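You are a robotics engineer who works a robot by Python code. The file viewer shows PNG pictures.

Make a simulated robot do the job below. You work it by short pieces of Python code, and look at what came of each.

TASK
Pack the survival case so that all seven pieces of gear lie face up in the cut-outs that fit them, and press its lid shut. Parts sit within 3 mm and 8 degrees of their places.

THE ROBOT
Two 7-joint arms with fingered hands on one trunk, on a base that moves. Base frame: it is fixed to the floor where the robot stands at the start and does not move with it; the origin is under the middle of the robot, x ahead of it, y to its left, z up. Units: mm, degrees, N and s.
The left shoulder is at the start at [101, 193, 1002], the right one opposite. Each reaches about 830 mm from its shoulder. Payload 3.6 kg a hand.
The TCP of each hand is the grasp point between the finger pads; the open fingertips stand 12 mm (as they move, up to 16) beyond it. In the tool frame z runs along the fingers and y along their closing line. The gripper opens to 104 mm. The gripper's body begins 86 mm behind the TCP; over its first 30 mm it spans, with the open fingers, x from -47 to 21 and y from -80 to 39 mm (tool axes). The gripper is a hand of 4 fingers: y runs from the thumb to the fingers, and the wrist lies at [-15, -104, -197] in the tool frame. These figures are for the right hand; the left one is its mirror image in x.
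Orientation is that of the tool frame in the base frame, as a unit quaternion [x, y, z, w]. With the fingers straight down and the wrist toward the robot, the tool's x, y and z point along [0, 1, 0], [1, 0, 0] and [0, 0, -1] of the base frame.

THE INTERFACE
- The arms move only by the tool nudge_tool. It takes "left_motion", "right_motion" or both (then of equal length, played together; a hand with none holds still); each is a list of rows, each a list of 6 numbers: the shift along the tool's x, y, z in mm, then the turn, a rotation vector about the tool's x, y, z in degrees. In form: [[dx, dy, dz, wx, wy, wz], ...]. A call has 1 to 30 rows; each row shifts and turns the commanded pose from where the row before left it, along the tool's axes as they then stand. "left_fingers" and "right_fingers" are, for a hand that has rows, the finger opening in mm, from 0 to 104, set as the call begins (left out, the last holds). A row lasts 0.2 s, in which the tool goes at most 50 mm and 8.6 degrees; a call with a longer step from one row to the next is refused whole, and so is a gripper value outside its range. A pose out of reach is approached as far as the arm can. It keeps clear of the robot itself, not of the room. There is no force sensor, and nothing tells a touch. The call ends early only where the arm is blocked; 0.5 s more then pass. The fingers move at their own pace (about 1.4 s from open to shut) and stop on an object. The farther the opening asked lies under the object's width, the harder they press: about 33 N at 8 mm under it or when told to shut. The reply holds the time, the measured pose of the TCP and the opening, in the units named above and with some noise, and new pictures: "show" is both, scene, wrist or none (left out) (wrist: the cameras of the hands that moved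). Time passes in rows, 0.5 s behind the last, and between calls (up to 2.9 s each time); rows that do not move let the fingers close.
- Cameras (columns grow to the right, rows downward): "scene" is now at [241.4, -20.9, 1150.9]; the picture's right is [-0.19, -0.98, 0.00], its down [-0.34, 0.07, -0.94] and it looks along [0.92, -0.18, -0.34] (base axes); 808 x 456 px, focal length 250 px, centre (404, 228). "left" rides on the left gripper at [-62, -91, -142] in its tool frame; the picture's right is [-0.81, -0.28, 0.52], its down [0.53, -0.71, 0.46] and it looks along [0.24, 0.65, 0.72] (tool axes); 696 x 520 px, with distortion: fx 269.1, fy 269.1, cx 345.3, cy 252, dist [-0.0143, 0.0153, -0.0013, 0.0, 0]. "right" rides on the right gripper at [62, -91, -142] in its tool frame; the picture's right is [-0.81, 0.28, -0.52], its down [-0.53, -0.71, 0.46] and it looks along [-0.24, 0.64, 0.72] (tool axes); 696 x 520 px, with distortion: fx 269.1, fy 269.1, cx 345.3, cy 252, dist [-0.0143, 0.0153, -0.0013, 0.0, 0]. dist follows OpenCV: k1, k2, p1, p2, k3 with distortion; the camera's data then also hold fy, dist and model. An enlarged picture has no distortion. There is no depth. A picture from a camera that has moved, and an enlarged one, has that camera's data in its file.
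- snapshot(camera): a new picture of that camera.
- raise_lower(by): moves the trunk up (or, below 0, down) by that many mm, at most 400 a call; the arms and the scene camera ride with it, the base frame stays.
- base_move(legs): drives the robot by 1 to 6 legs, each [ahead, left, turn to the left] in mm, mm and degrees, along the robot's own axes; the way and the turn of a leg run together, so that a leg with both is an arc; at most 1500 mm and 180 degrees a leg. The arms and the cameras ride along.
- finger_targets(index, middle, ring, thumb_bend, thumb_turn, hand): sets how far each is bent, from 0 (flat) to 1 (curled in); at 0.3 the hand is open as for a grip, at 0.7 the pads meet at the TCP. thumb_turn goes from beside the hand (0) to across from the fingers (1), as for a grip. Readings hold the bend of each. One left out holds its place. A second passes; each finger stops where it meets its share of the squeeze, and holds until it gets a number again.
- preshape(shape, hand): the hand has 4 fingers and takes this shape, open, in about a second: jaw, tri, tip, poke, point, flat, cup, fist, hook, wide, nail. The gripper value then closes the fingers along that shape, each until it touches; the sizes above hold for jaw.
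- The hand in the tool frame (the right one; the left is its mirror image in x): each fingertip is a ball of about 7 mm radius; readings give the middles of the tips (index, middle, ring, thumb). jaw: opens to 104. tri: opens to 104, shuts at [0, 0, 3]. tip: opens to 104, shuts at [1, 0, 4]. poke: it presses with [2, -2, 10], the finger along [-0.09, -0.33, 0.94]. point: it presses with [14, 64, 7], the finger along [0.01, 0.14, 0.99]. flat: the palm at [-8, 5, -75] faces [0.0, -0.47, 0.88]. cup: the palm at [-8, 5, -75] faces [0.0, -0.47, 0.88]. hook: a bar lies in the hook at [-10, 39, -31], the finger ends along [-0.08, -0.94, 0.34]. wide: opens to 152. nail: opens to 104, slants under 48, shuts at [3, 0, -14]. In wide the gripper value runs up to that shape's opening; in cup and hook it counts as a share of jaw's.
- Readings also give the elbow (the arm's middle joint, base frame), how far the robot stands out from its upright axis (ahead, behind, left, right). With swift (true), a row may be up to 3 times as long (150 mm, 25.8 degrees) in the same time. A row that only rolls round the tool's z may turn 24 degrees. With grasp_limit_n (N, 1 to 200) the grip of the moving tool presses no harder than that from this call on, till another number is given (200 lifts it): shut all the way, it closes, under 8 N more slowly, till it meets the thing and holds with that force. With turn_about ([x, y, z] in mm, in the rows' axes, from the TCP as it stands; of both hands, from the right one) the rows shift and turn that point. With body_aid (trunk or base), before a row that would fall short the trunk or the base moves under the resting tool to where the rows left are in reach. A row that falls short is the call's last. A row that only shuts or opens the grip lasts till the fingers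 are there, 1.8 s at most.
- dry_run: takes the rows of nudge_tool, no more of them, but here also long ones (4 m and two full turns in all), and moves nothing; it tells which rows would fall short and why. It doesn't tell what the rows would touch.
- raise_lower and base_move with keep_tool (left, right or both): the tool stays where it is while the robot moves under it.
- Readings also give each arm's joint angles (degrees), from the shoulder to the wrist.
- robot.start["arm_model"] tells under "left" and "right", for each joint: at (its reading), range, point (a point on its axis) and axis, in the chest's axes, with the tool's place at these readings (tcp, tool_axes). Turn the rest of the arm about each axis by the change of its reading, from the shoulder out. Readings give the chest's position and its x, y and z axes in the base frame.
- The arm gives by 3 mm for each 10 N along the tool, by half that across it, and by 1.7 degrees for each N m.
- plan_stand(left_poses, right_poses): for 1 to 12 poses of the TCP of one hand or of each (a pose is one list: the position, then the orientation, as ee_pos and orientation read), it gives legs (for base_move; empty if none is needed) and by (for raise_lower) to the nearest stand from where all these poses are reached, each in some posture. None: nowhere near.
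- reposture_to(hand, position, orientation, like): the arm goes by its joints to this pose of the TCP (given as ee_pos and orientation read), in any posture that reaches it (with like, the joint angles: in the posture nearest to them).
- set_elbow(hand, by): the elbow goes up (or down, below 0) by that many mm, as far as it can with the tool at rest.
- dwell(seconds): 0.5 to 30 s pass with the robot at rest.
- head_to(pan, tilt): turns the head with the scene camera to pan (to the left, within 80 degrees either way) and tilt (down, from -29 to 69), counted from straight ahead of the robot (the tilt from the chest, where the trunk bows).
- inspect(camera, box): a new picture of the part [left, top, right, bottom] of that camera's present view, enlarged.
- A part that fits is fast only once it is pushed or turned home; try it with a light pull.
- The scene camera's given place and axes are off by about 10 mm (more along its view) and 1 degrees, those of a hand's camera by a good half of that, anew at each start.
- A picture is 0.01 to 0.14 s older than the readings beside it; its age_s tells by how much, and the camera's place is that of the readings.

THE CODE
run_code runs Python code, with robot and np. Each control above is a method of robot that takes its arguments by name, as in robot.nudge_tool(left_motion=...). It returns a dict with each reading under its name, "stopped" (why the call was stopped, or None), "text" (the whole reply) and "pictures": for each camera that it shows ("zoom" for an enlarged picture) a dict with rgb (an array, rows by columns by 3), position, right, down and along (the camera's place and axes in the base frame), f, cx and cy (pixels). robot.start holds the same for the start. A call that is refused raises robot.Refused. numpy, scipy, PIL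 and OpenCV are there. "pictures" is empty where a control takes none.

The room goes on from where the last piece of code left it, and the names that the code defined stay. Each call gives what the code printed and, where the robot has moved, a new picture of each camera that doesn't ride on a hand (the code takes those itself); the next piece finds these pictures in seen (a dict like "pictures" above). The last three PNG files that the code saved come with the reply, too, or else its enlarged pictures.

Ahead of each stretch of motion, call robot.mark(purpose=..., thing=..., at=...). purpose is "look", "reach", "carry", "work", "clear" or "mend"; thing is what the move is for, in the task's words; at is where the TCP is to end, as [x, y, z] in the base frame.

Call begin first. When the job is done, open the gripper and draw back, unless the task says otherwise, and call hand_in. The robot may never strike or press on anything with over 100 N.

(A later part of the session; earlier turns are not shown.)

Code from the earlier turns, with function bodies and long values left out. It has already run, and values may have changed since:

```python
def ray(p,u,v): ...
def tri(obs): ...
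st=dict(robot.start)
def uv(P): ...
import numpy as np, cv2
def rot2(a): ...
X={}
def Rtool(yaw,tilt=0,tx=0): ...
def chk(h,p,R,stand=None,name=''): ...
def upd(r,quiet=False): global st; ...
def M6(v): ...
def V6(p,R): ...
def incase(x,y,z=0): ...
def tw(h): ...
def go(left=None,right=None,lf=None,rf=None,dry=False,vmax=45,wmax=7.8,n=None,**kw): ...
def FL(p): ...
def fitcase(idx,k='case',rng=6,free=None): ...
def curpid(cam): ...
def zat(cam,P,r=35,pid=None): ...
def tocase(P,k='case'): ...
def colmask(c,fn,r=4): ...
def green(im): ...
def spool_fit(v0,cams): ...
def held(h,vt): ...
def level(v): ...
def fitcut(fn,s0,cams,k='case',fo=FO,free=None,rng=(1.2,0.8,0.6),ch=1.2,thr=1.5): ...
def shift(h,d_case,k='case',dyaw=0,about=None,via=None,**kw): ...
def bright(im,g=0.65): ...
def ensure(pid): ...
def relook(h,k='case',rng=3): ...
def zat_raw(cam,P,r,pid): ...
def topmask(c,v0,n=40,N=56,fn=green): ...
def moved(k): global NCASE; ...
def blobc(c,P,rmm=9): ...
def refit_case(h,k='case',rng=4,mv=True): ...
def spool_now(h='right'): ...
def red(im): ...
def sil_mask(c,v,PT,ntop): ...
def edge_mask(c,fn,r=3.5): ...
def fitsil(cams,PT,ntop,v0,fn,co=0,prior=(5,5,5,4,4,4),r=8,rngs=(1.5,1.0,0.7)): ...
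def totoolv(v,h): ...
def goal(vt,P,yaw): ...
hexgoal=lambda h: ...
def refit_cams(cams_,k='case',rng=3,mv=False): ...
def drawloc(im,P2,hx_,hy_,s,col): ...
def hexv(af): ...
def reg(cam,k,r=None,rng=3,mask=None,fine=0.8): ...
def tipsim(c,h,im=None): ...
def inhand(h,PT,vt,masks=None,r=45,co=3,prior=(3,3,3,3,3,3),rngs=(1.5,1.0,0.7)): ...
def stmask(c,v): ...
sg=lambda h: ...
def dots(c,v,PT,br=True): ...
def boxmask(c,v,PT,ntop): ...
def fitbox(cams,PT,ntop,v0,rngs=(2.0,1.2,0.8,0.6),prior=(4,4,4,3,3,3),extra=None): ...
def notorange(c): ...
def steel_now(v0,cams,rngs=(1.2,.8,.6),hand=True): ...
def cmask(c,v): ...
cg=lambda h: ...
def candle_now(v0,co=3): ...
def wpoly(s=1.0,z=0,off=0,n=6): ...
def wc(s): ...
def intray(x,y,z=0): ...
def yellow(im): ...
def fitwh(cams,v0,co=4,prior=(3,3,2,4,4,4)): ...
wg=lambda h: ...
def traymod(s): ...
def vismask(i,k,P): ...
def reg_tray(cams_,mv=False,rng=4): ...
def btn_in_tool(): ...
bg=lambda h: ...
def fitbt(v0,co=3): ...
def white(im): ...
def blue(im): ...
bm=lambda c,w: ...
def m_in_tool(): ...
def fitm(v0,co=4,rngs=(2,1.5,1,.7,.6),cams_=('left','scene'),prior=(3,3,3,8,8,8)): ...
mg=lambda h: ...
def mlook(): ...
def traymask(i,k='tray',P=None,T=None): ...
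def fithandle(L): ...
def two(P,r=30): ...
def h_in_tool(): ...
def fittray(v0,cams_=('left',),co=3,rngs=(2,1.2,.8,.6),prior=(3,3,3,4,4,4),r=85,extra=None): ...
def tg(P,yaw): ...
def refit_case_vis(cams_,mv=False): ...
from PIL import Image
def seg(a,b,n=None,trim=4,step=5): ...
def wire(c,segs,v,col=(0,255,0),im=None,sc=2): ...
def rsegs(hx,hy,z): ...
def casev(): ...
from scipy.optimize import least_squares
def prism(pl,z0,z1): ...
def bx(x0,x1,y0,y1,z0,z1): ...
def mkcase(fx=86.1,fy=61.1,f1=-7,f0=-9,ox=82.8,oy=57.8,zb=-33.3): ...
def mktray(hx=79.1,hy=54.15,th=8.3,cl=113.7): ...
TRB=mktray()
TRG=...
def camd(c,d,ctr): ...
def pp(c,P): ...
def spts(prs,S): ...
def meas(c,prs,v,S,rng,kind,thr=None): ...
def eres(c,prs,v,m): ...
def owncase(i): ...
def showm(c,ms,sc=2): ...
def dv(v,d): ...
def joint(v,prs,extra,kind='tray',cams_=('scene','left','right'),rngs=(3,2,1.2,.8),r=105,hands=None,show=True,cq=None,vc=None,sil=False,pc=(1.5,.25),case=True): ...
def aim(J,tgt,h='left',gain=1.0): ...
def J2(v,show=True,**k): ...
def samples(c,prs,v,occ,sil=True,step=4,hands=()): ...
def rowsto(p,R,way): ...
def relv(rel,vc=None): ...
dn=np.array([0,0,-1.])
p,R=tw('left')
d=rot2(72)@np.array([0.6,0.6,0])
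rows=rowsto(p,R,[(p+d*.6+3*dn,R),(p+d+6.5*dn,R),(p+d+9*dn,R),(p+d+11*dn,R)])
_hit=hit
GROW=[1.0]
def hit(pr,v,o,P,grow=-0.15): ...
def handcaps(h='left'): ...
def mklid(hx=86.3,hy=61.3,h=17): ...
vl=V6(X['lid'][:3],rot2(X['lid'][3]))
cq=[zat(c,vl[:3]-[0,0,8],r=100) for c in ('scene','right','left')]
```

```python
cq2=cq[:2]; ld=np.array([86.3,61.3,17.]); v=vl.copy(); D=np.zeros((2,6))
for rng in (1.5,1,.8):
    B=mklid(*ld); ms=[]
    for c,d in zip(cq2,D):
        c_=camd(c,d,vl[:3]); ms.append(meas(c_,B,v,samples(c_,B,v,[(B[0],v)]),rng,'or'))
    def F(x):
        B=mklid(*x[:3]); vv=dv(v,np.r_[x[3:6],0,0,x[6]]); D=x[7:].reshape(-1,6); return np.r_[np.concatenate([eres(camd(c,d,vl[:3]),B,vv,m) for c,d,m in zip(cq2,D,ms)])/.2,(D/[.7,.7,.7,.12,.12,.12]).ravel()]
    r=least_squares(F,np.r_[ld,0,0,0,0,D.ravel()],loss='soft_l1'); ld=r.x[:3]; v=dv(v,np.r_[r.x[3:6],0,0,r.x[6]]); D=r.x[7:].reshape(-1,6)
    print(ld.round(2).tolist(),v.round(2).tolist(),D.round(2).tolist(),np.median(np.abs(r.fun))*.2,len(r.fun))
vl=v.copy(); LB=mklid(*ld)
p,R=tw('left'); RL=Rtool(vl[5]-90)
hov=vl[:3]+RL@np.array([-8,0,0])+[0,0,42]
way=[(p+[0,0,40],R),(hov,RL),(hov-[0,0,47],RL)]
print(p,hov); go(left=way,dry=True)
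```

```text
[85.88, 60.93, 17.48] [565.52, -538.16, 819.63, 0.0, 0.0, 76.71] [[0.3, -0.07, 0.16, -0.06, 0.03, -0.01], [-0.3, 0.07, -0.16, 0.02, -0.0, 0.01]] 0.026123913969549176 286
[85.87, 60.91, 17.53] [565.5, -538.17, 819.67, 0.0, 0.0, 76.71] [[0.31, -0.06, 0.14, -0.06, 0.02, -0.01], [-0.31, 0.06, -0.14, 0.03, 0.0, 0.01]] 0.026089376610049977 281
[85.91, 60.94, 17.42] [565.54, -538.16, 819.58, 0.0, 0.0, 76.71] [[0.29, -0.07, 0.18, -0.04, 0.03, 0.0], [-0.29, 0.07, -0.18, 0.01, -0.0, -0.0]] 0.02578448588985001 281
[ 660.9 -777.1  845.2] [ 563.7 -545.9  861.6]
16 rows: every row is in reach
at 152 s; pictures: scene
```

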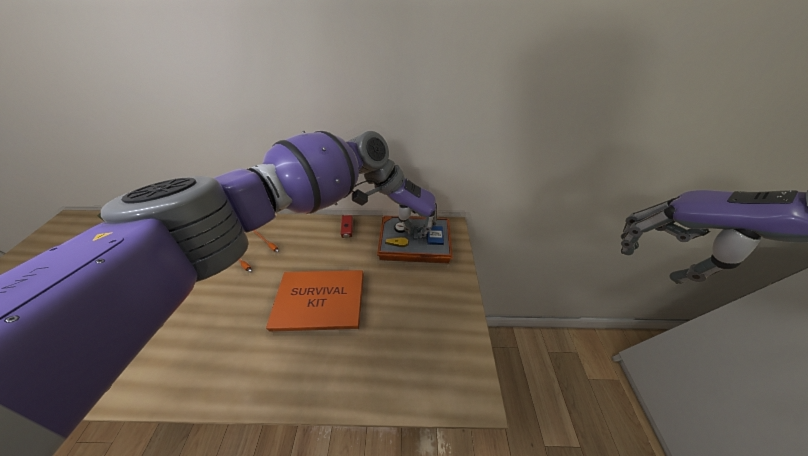

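```python
p,R=tw('left')
robot.mark(purpose='clear',thing='tray',at=FL(p+[0,0,40]))
upd(robot.nudge_tool(left_motion=rowsto(p,R,[(p+[0,0,2.5],R),(p+[0,0,3.5],R),(p+[0,0,3.5],R)]),left_fingers=17),True); print(st['left_opening'],st['left_fingertips'],tw('left')[0]-p)
J=joint(relv([-.5,-.5,-3,0,0,0.]),TRB,TRG,rngs=(1.5,1,.8),cams_=('scene','right','left'),sil=True,r=95)
```

```text
14.9 [[-9.0, 14.7, 3.9], [8.5, 14.9, 4.5], [25.9, -4.9, -61.3], [0.4, -16.8, 3.6]] [-0.1  0.8 -0.1]
rel [-0.44, -0.62, -2.83, 0.18, -0.02, -0.22] dcase [-0.68, -0.2, -0.06] med 0.039
D [[0.09, 0.07, -0.48, 0.03, 0.24, 0.01], [-0.55, 0.03, -0.78, -0.08, 0.17, -0.0], [1.49, -0.09, -2.12, -1.19, 0.23, -0.0]]
[(164, 56), (173, 31), (131, 81)]
at 153 s; pictures: scene, z_scene.png, z_right.png, z_left.png
```

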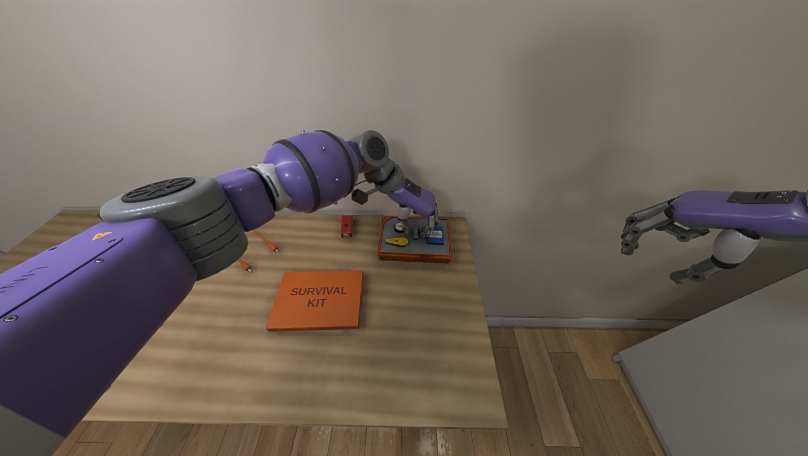

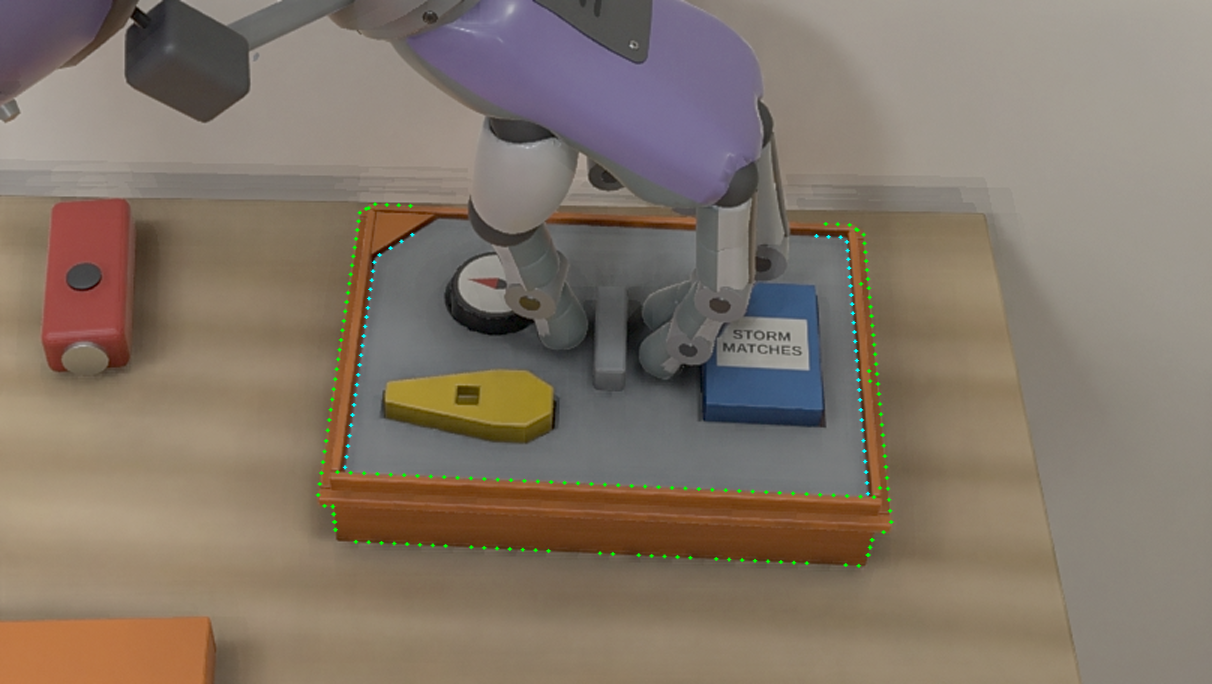

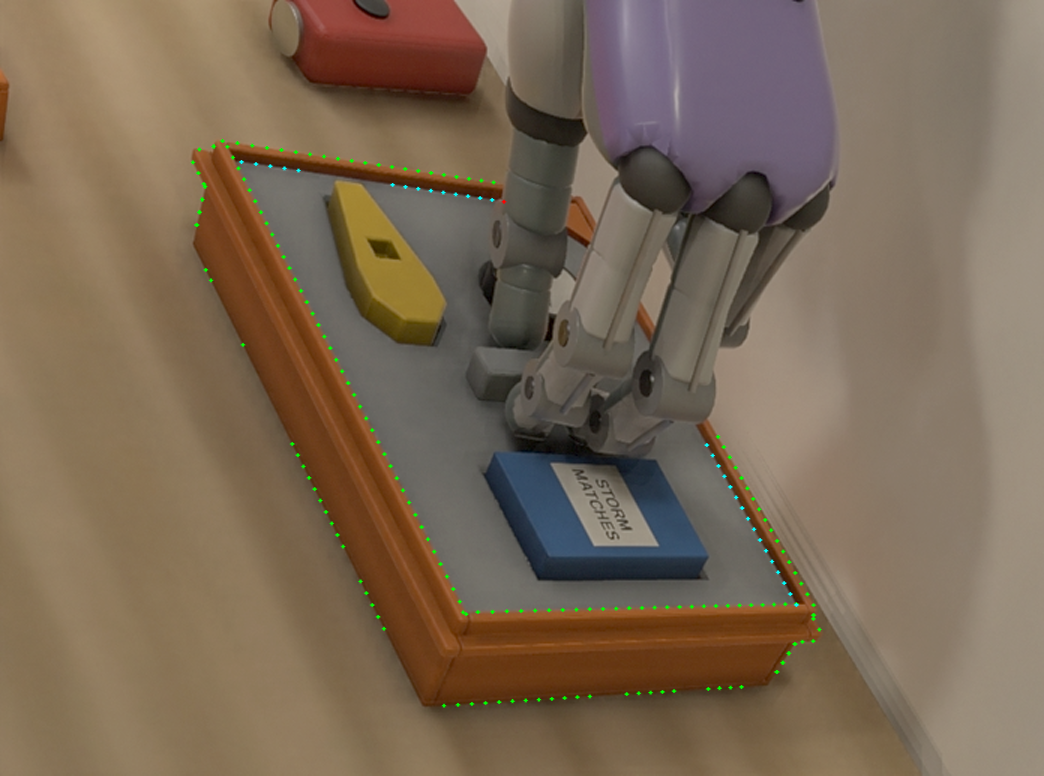

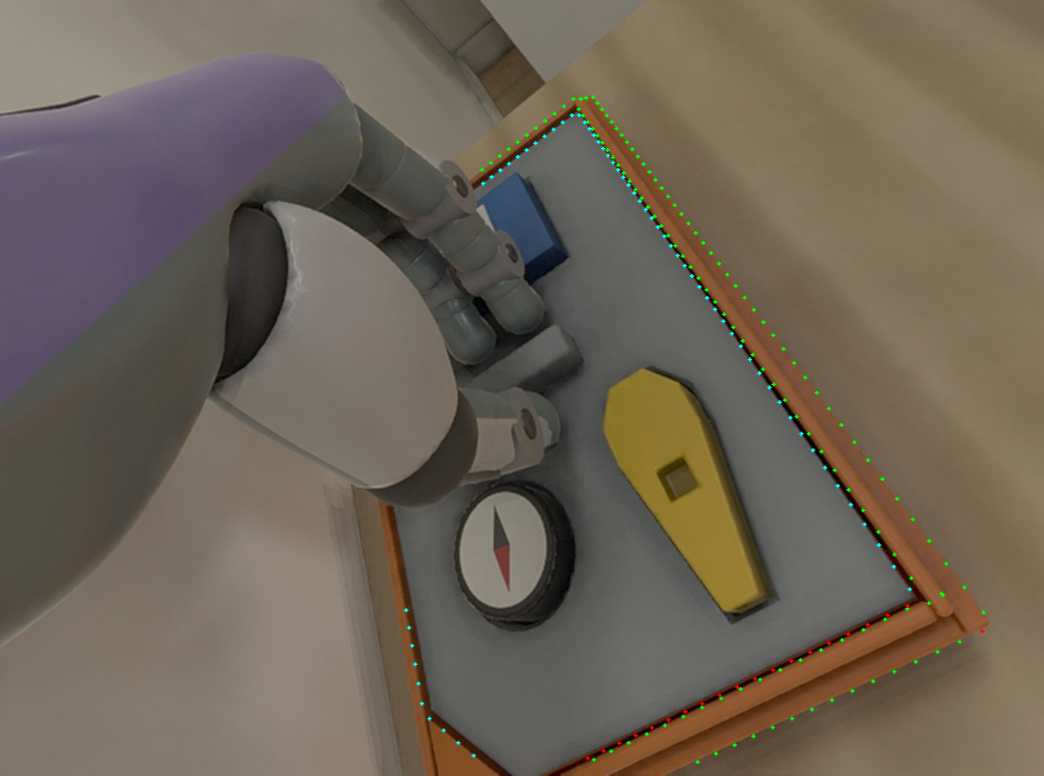

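```python
p,R=tw('left')
robot.mark(purpose='reach',thing='lid',at=FL(hov))
go(left=[(p+[0,0,32],R),(hov,RL)])
upd(robot.preshape(shape='wide',hand='left'),True); print(st['left_opening'],st['left_fingertips'])
J=joint(relv([-.5,-.5,-3,0,0,0.]),TRB,TRG,rngs=(1.5,1,.8),cams_=('scene','right'),sil=True,r=85)
```

```text
left at [ 564.4 -545.8  863.8] err [0.7 0.2 2.3] [0.06, -0.11, -0.17] open 15.5 tips [[-9.0, 14.7, 3.9], [9.2, 16.1, 4.0], [24.6, -6.1, -55.0], [0.0, -16.1, 2.6]] 
   q [90.2, 60.2, -91.2, 136.0, 26.2, -78.1, 85.7] el [451.5, -221.1, 1107.7]
149.3 [[-6.0, 82.0, -13.7], [10.9, 80.7, -10.6], [28.8, 75.3, -12.6], [0.0, -82.0, -14.0]]
rel [-0.5, -0.3, -2.7, 0.09, -0.02, -0.24] dcase [-0.34, -0.22, -0.04] med 0.033
D [[0.32, 0.09, -0.35, 0.02, 0.24, 0.01], [-0.28, -0.08, -0.68, -0.09, 0.14, -0.01]]
[(233, 89), (231, 56)]
at 158 s; pictures: scene, z_scene.png, z_right.png
```

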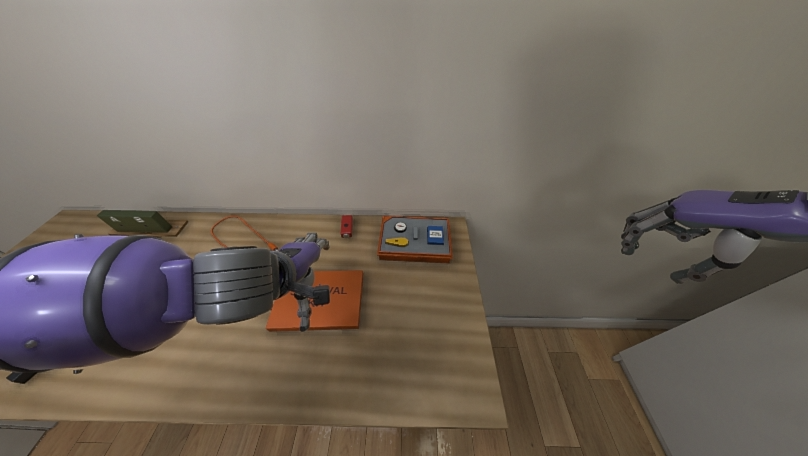

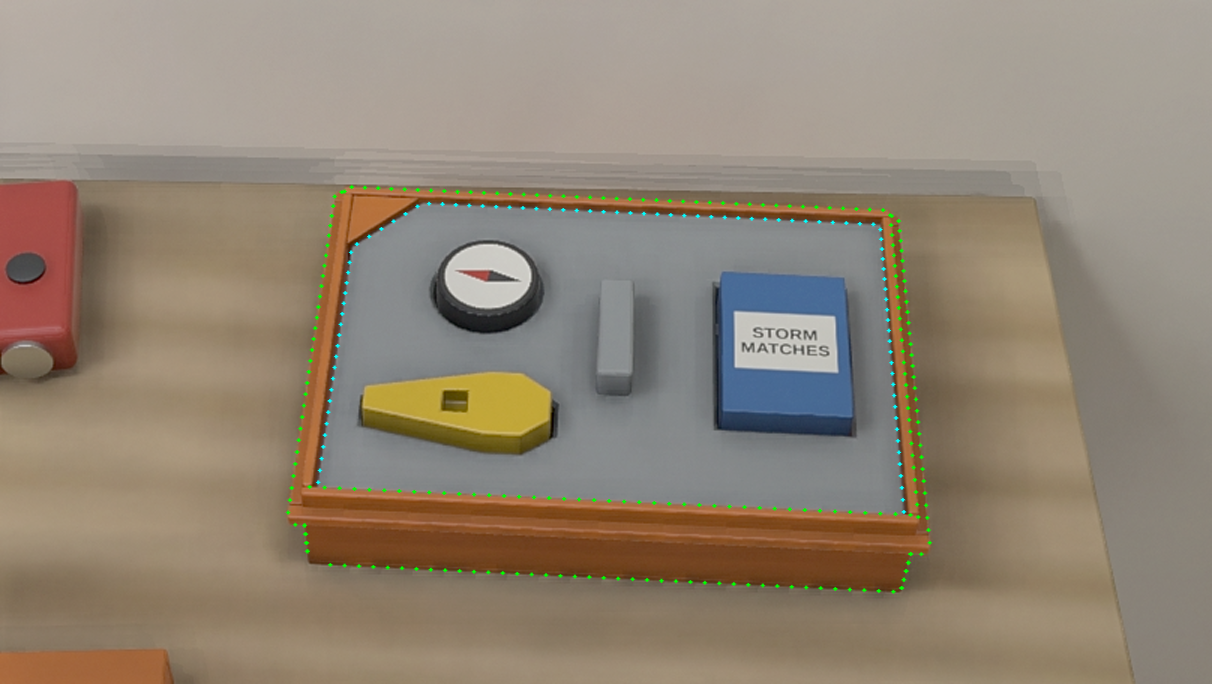

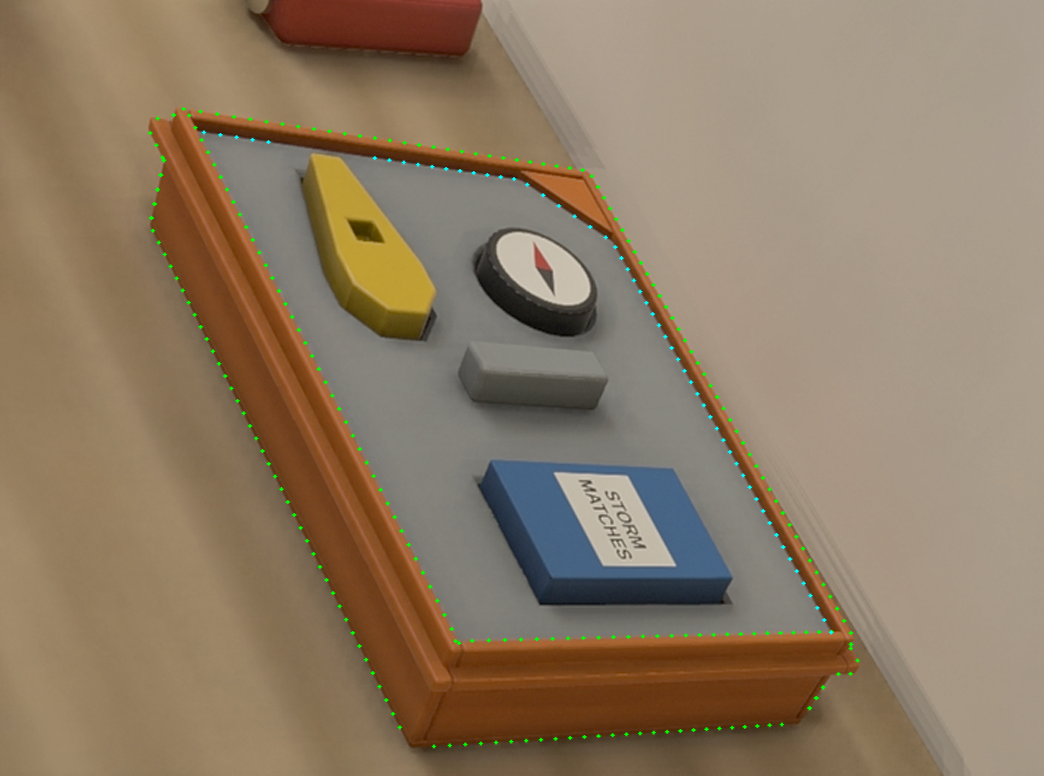

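```python
ca,cb=[camd(c,d,J['ctr']) for c,d in zip(J['cq'],J['D'])]
def incs(P,vc): return M6(vc).T@(P-vc[:3])
for n,a,b in [('m NL',(720,412),(491,461)),('m FL',(720,272),(675,469)),('m FR',(845,277),(731,578)),('m NR',(853,416),(553,577)),('compass',(487,275),(544,268)),('whistle tip',(363,409),(310,155)),('whistle head',(522,434),(384,309))]:
    P=tri([(ca,a[0]/1.5,a[1]/1.5),(cb,b[0]/1.5,b[1]/1.5)]); P=P[0] if isinstance(P,tuple) else P; print(n,incs(P,J['vc']))
VC0=J['vc'].copy()
p,R=tw('left')
for c in ('right','scene','left'):
    z=zat(c,p+[0,0,0],r=115); Image.fromarray(cv2.resize(bright(z['rgb']),None,fx=1.4,fy=1.4,interpolation=cv2.INTER_CUBIC)).save(f'/tmp/z_{c}.png')
```

```text
m NL [-29.8  25.4   3.4]
m FL [-30.6 -26.3   3.9]
m FR [-66.6 -24.6   5.1]
m NR [-66.2  26.1   4.8]
compass [ 37.2 -20.6   3.9]
whistle tip [68.5 30.2  3.2]
whistle head [24.5 29.  -3.5]
at 158 s; pictures: z_right.png, z_scene.png, z_left.png
```

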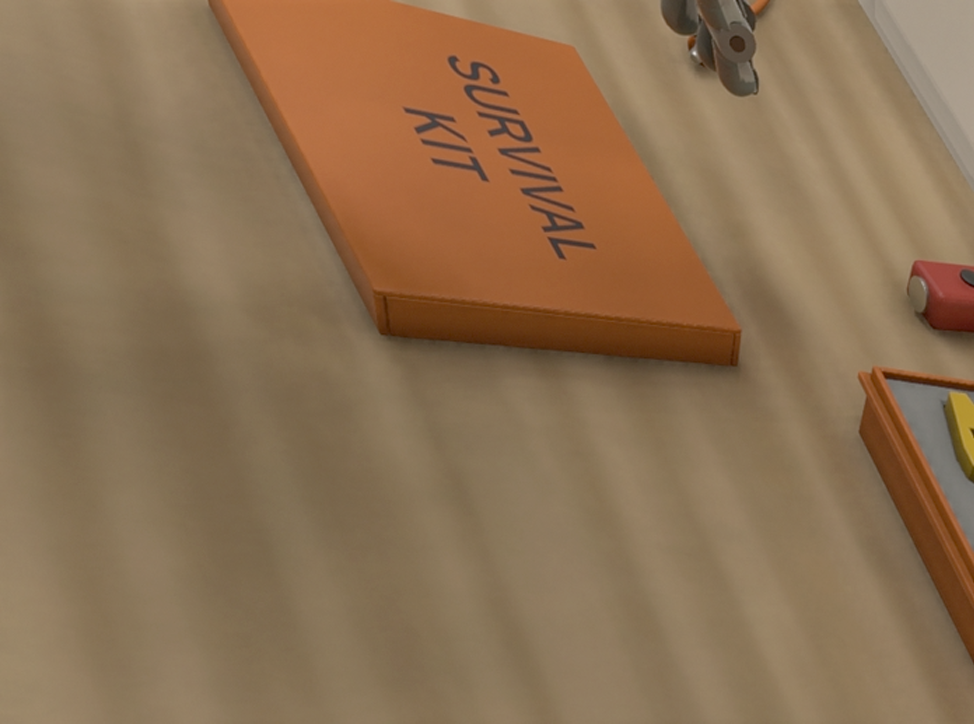

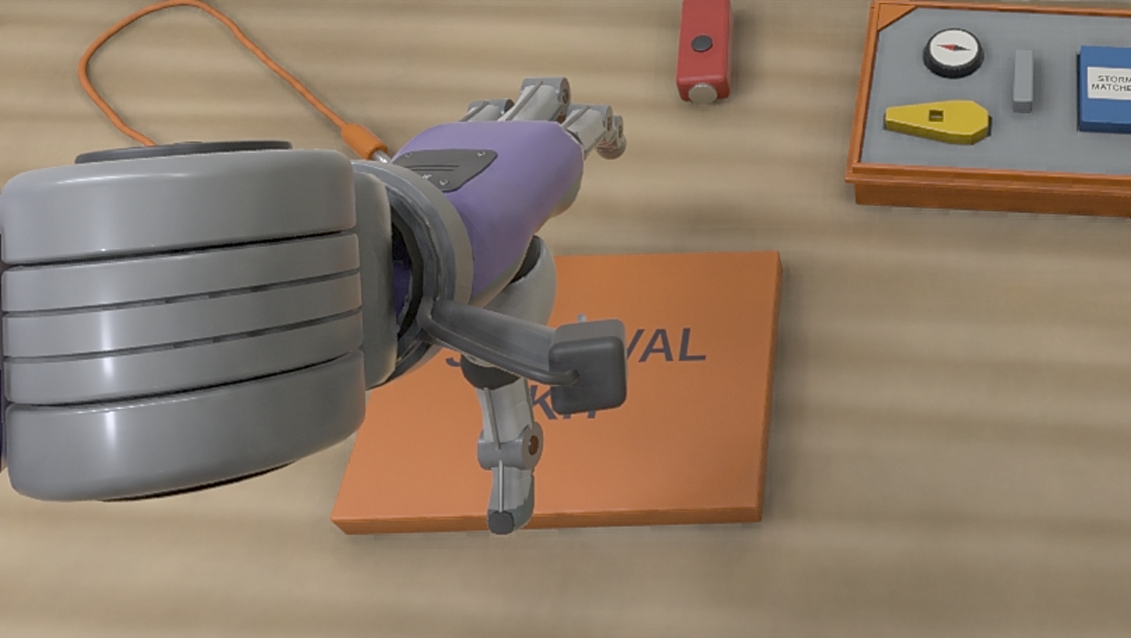

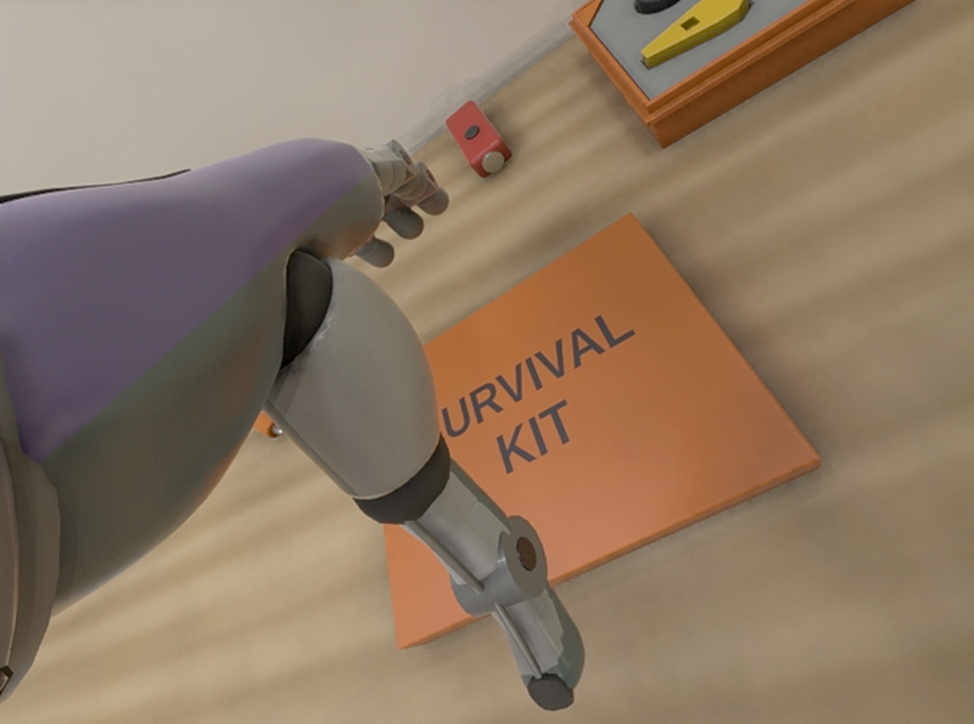

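```python
g=hov.copy(); g[2]=811.5
robot.mark(purpose='reach',thing='lid',at=FL(g))
go(left=[(g,RL)],lf=138,n=5)
p,R=tw('left')
print([ (M6(vl).T@(p+R@np.array(t)-vl[:3])).round(1).tolist() for t in st['left_fingertips']])
for c in ('right','scene','left'):
    z=zat(c,p+[0,0,0],r=100); Image.fromarray(cv2.resize(bright(z['rgb']),None,fx=1.4,fy=1.4,interpolation=cv2.INTER_CUBIC)).save(f'/tmp/z_{c}.png')
```

```text
left at [ 563.9 -546.3  810.5] err [ 0.2 -0.4 -1. ] [-0.17, 0.07, 0.23] open 139.2 tips [[-5.8, 75.0, -8.3], [10.4, 76.8, -6.9], [27.3, 77.2, -11.2], [-0.4, -75.9, -8.3]] 
   q [85.1, 57.9, -95.1, 130.0, 18.2, -73.2, 89.0] el [450.0, -230.6, 1087.8]
[[-13.8, -75.3, -0.8], [2.4, -77.0, -2.3], [19.3, -77.3, 2.0], [-9.0, 75.6, -0.8]]
at 159 s; pictures: scene, z_right.png, z_scene.png, z_left.png
```

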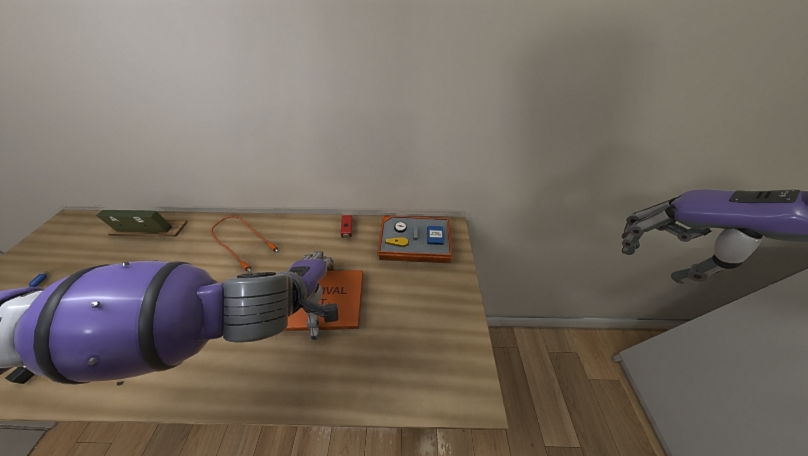

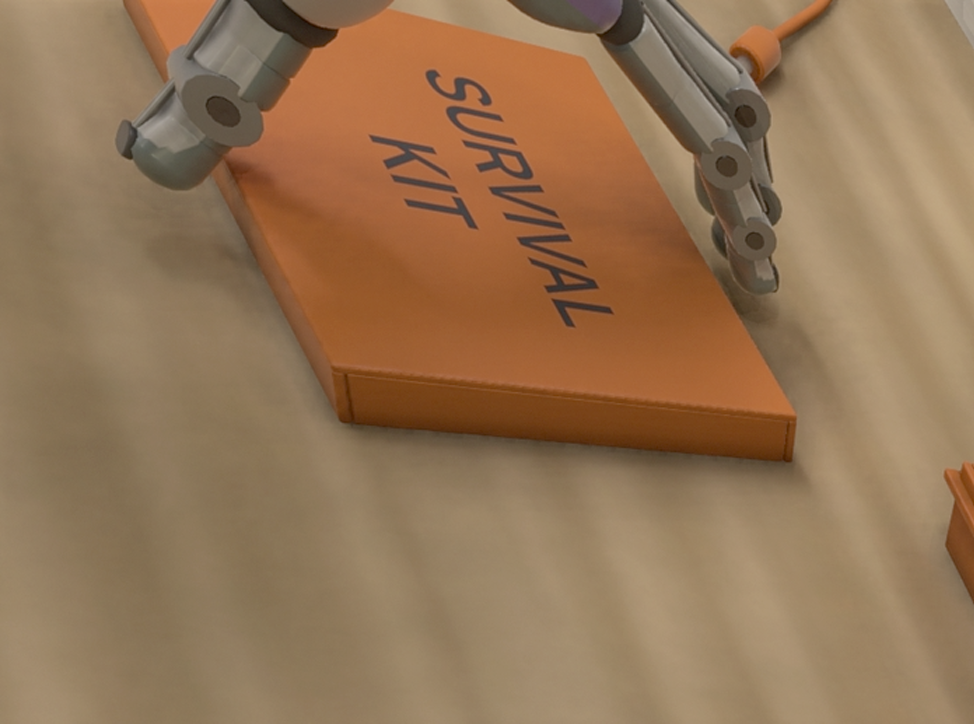

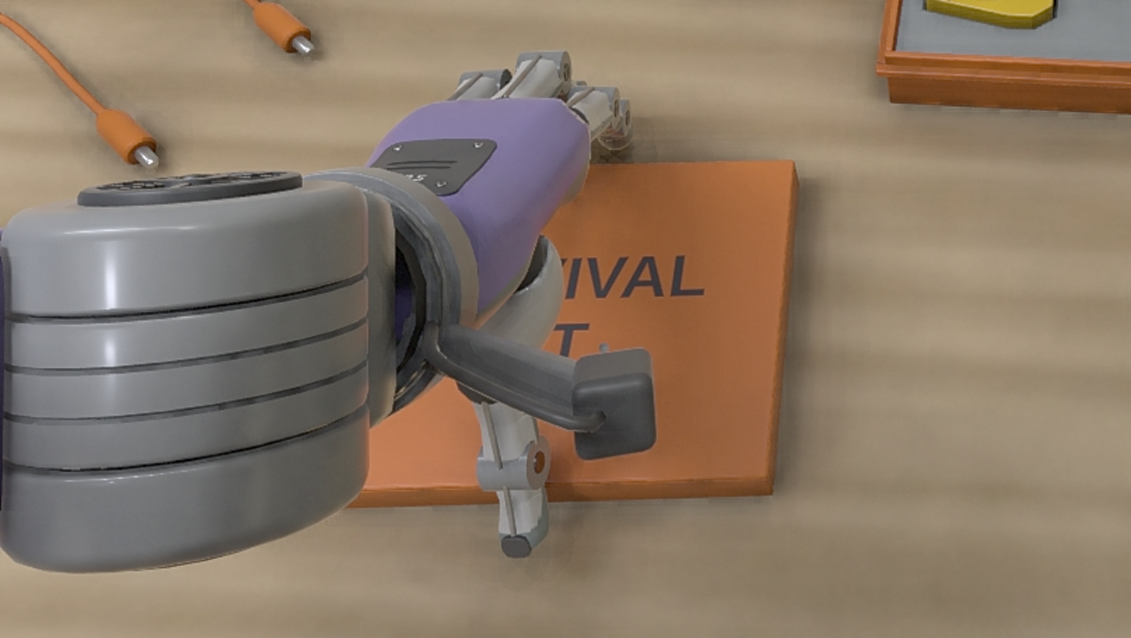

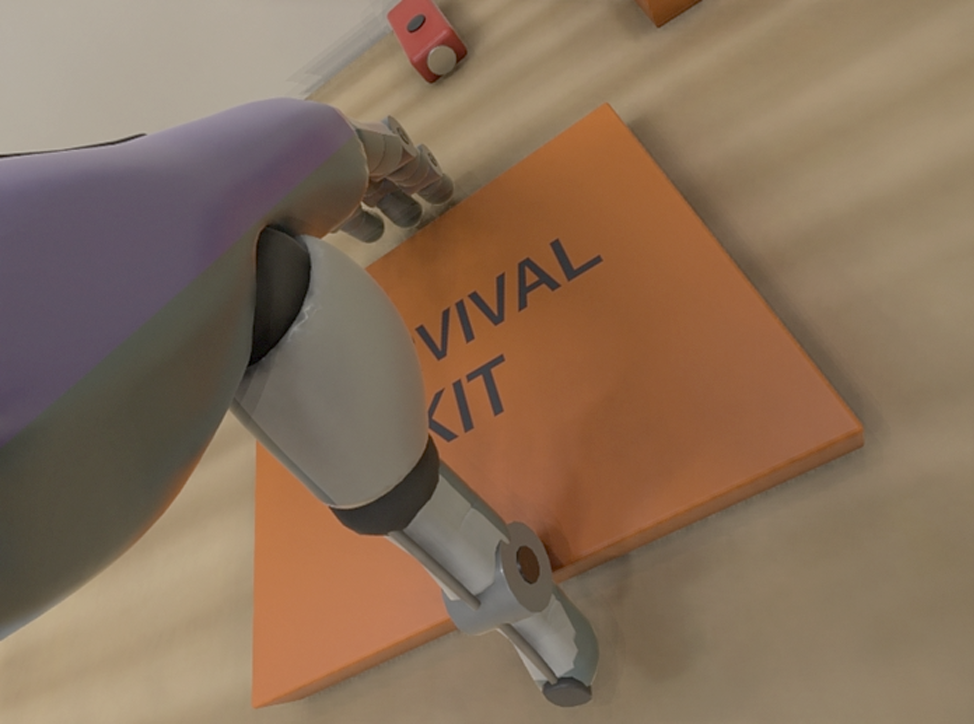

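```python
p,R=tw('left'); Z={c:zat(c,p,r=100) for c in ('right','scene','left')}
def T_(o):
    P=tri([(Z[c],u/1.4,v/1.4) for c,u,v in o]); return P[0] if isinstance(P,tuple) else P
ip=T_([('right',223,111),('scene',540,461),('left',525,564)]); print('thumb IP disc',R.T@(ip-p))
def onplane(c,u,v,x):
    d=ray(Z[c],u/1.4,v/1.4); o=R.T@(Z[c]['position']-p); d=R.T@d; return o+d*(x-o[0])/d[0]
for n,u,v,x in [('idx DIP',754,240,-14),('idx PIP',727,166,-16),('mid PIP',748,116,2),('th pad',200,182,0),('th pad2',222,150,0),('th mcp',300,25,0),('idx MCP',620,22,-10)]: print(n,onplane('right',u,v,x))
z=zat('right',p+R@np.array([0,-65,-10]),r=35); im=tipsim(z,'left'); Image.fromarray(im).save('/tmp/a.png')
z=zat('right',p+R@np.array([0,70,-10]),r=35); im=tipsim(z,'left'); Image.fromarray(im).save('/tmp/b.png')
```

```text
thumb IP disc [ -7.4 -61.5 -28. ]
idx DIP [-14.   72.3 -23.7]
idx PIP [-16.   61.6 -46.3]
mid PIP [  2.   74.7 -52.6]
th pad [  0.  -67.8  -3.1]
th pad2 [  0.  -61.6 -13. ]
th mcp [  0.  -40.  -49.7]
idx MCP [-10.   33.1 -75.8]
at 159 s; pictures: a.png, b.png
```

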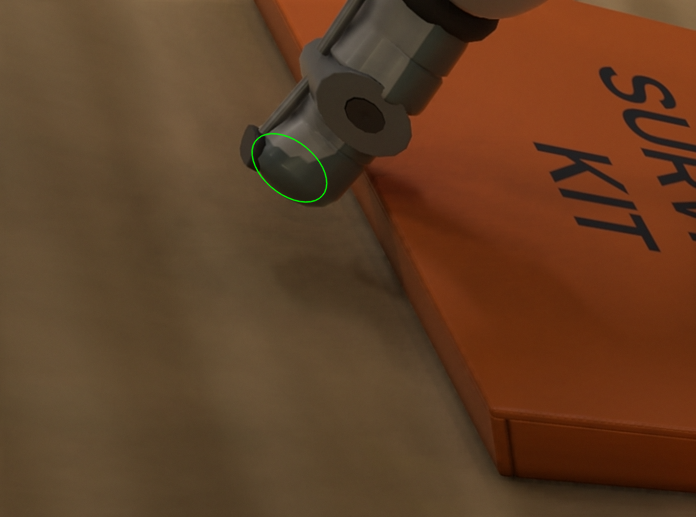

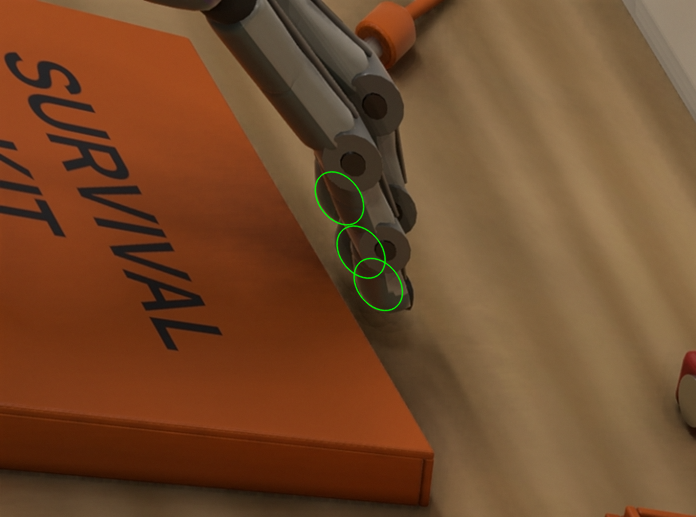

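```python
p,R=tw('left'); g=p+[0,0,-1.5]
robot.mark(purpose='reach',thing='lid',at=FL(g))
upd(robot.nudge_tool(left_motion=rowsto(p,R,[(g,R),(g,R),(g,R),(g,R)]),left_fingers=105,grasp_limit_n=12),True)
p,R=tw('left'); print(p,st['left_opening'],st['left_fingertips'],st['left_bend'])
print([ (M6(vl).T@(p+R@np.array(t)-vl[:3])).round(1).tolist() for t in st['left_fingertips']])
def handcaps(h='left'):
    p,R=tw(h); f=lambda *a:p+R@np.array(a,float); T=np.array(st[h+'_fingertips'])
    return [(f(*T[0]),f(-8,55,-55),12),(f(*T[1]),f(10,62,-58),12),(f(*T[2]),f(30,58,-55),12),(f(*T[3]),f(0,-35,-58),15),(f(10,35,-75),f(12,-70,-165),44),(f(0,-28,-70),f(0,-40,-110),26),(f(-62,-91,-142),f(0,-91,-170),25),(f(15,-104,-197),np.array(st[h+'_elbow']),62)]
def JL(v,case=False,**k): return joint(v,LB,[],kind='or',sil=True,case=case,**k)
JJ=JL(vl,rngs=(3,2,1.2,.8),r=110); print(JJ['v']-vl, totoolv(JJ['v'],'left'))
```

```text
[ 563.3 -547.2  809.4] 115.1 [[-5.7, 67.1, -1.1], [11.4, 63.9, 0.6], [26.3, 64.5, -2.7], [-0.2, -70.2, -4.5]] [0.24, 0.28, 0.27, 0.0, 0.98]
[[-14.7, -67.1, -8.9], [2.3, -63.8, -10.7], [17.3, -64.3, -7.6], [-9.7, 70.3, -5.8]]
Traceback (most recent call last):
  File "code145", line 9, in JL
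    def JL(v,case=False,**k): return joint(v,LB,[],kind='or',sil=True,case=case,**k)
                                     ~~~~~^^^^^^^^^^^^^^^^^^^^^^^^^^^^^^^^^^^^^^^^^^
  File "code123", line 15, in joint
    b=meas(c_,prs,v,samples(c_,prs,v,occ,sil=sil,hands=hands),rng,kind)
  File "code122", line 32, in meas
    P,T,N=spts(prs,S); R=M6(v); W=P@R.T+v[:3]; w=pp(c,W); t=pp(c,W+T@R.T)-w; t/=np.linalg.norm(t,axis=1)[:,None]; n=np.c_[t[:,1],-t[:,0]]
          ~~~~^^^^^^^
  File "code122", line 30, in spts
    T=(B-A)/np.linalg.norm(B-A,axis=1)[:,None]; N=np.array([prs[i]['N'][prs[i]['E'][e][2]]+prs[i]['N'][prs[i]['E'][e][3]] for i,e,f,s in S]); return A+f*(B-A),T,N
            ~~~~~~~~~~~~~~^^^^^^^^^^^^
numpy.exceptions.AxisError: axis 1 is out of bounds for array of dimension 1
at 160 s; pictures: scene, 1456_zoom.png, 1458_zoom.png, 1460_zoom.png
```

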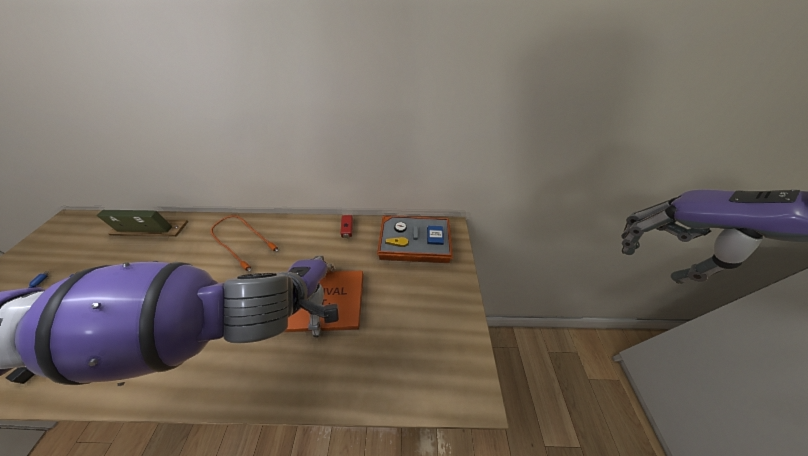

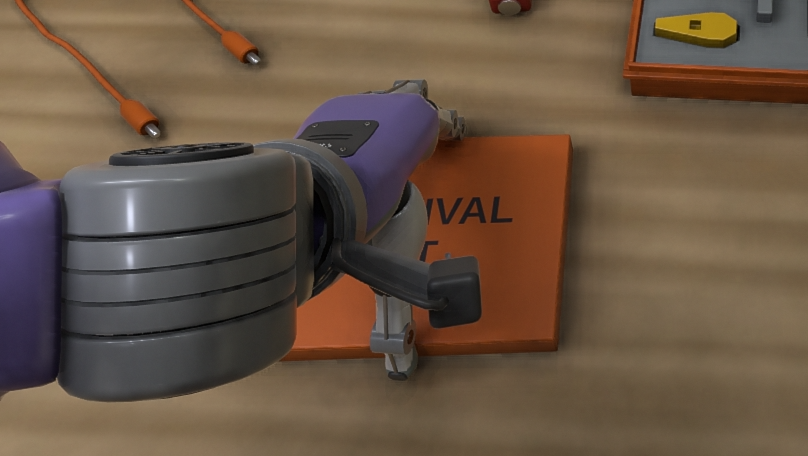

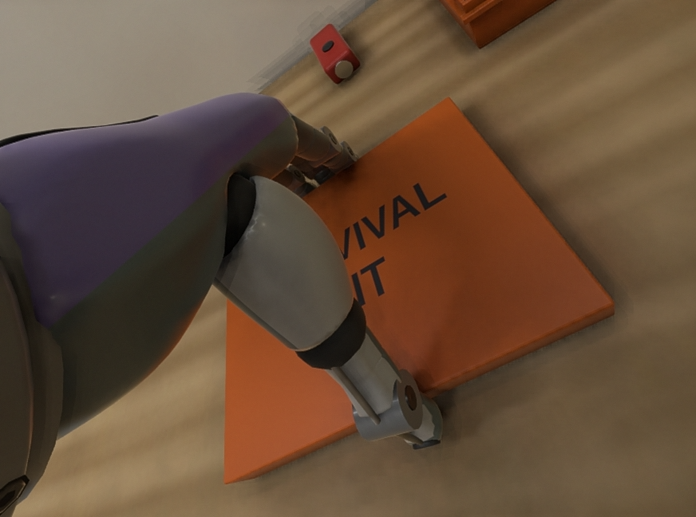

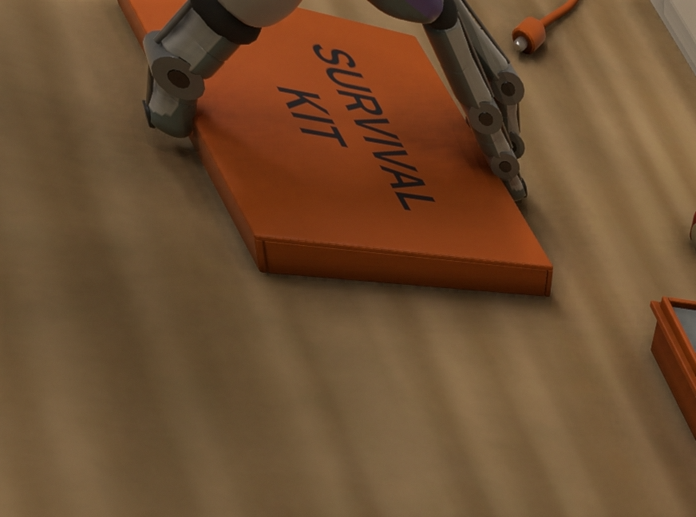

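```python
_s2=samples
def samples(c,prs,v,occ,sil=True,step=4,hands=()):
    o=np.array(c['position']); H=[]
    for h0,h1,r in hands:
        t=np.clip((o-h0)@(h1-h0)/((h1-h0)@(h1-h0)),0,1)
        if np.linalg.norm(h0+t*(h1-h0)-o)>r+12: H.append((h0,h1,r))
    return _s2(c,prs,v,occ,sil,step,H)
_meas=meas
def meas(c,prs,v,S,*a,**k): return _meas(c,prs,v,S,*a,**k) if len(S) else dict(S=[])
JJ=JL(vl,rngs=(3,2,1.2,.8),r=110,show=False); print(JJ['v']-vl, totoolv(JJ['v'],'left')); LT0=totoolv(JJ['v'],'left')
p,R=tw('left')
robot.mark(purpose='carry',thing='lid',at=FL(incase(-8,0,25)))
upd(robot.nudge_tool(left_motion=rowsto(p,R,[(p+[0,0,4],R),(p+[0,0,10],R),(p+[0,0,16],R)])),True); print(tw('left')[0]-p,st['left_opening'],st['left_fingertips'])
JJ=JL(held('left',LT0),rngs=(4,3,2,1.2,.8),r=110); print(JJ['v'], totoolv(JJ['v'],'left'))
```

```text
rel [193.84, 167.59, -14.95, -0.11, -0.02, 5.08] dcase [0.0, -0.0, -0.0] med 0.055
D [[0.11, -2.46, 0.08, -0.06, 0.03, -0.02], [-0.36, 0.13, 1.77, 0.05, -0.0, 0.89], [0.19, 0.09, -0.52, 0.0, -0.03, 0.0]]
[(0, 57), (0, 72), (0, 53)]
[-1.5 -0.  -0.2 -0.1 -0.1  0.3] [  8.8  -1.4 -10.  180.   -0.2  -0.7]
[ 0.6  0.5 14. ] 114.1 [[-7.0, 65.2, -0.3], [10.9, 64.1, 2.2], [27.2, 64.9, -3.5], [-0.2, -70.2, -4.5]]
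rel [193.55, 167.65, -1.53, 1.46, -5.66, 4.98] dcase [0.0, -0.0, 0.0] med 0.031
D [[0.18, 0.01, -0.03, -0.06, 0.03, 0.01], [0.04, -0.88, 1.49, 0.08, -0.02, -0.06], [-0.23, 0.95, -0.32, -0.01, -0.01, 0.04]]
[(0, 68), (0, 93), (0, 49)]
[ 563.9 -538.4  832.8    4.9   -4.    76.9] [   8.    -1.9   -9.4 -178.6    0.     9.4]
at 161 s; pictures: scene, z_scene.png, z_left.png, z_right.png
```

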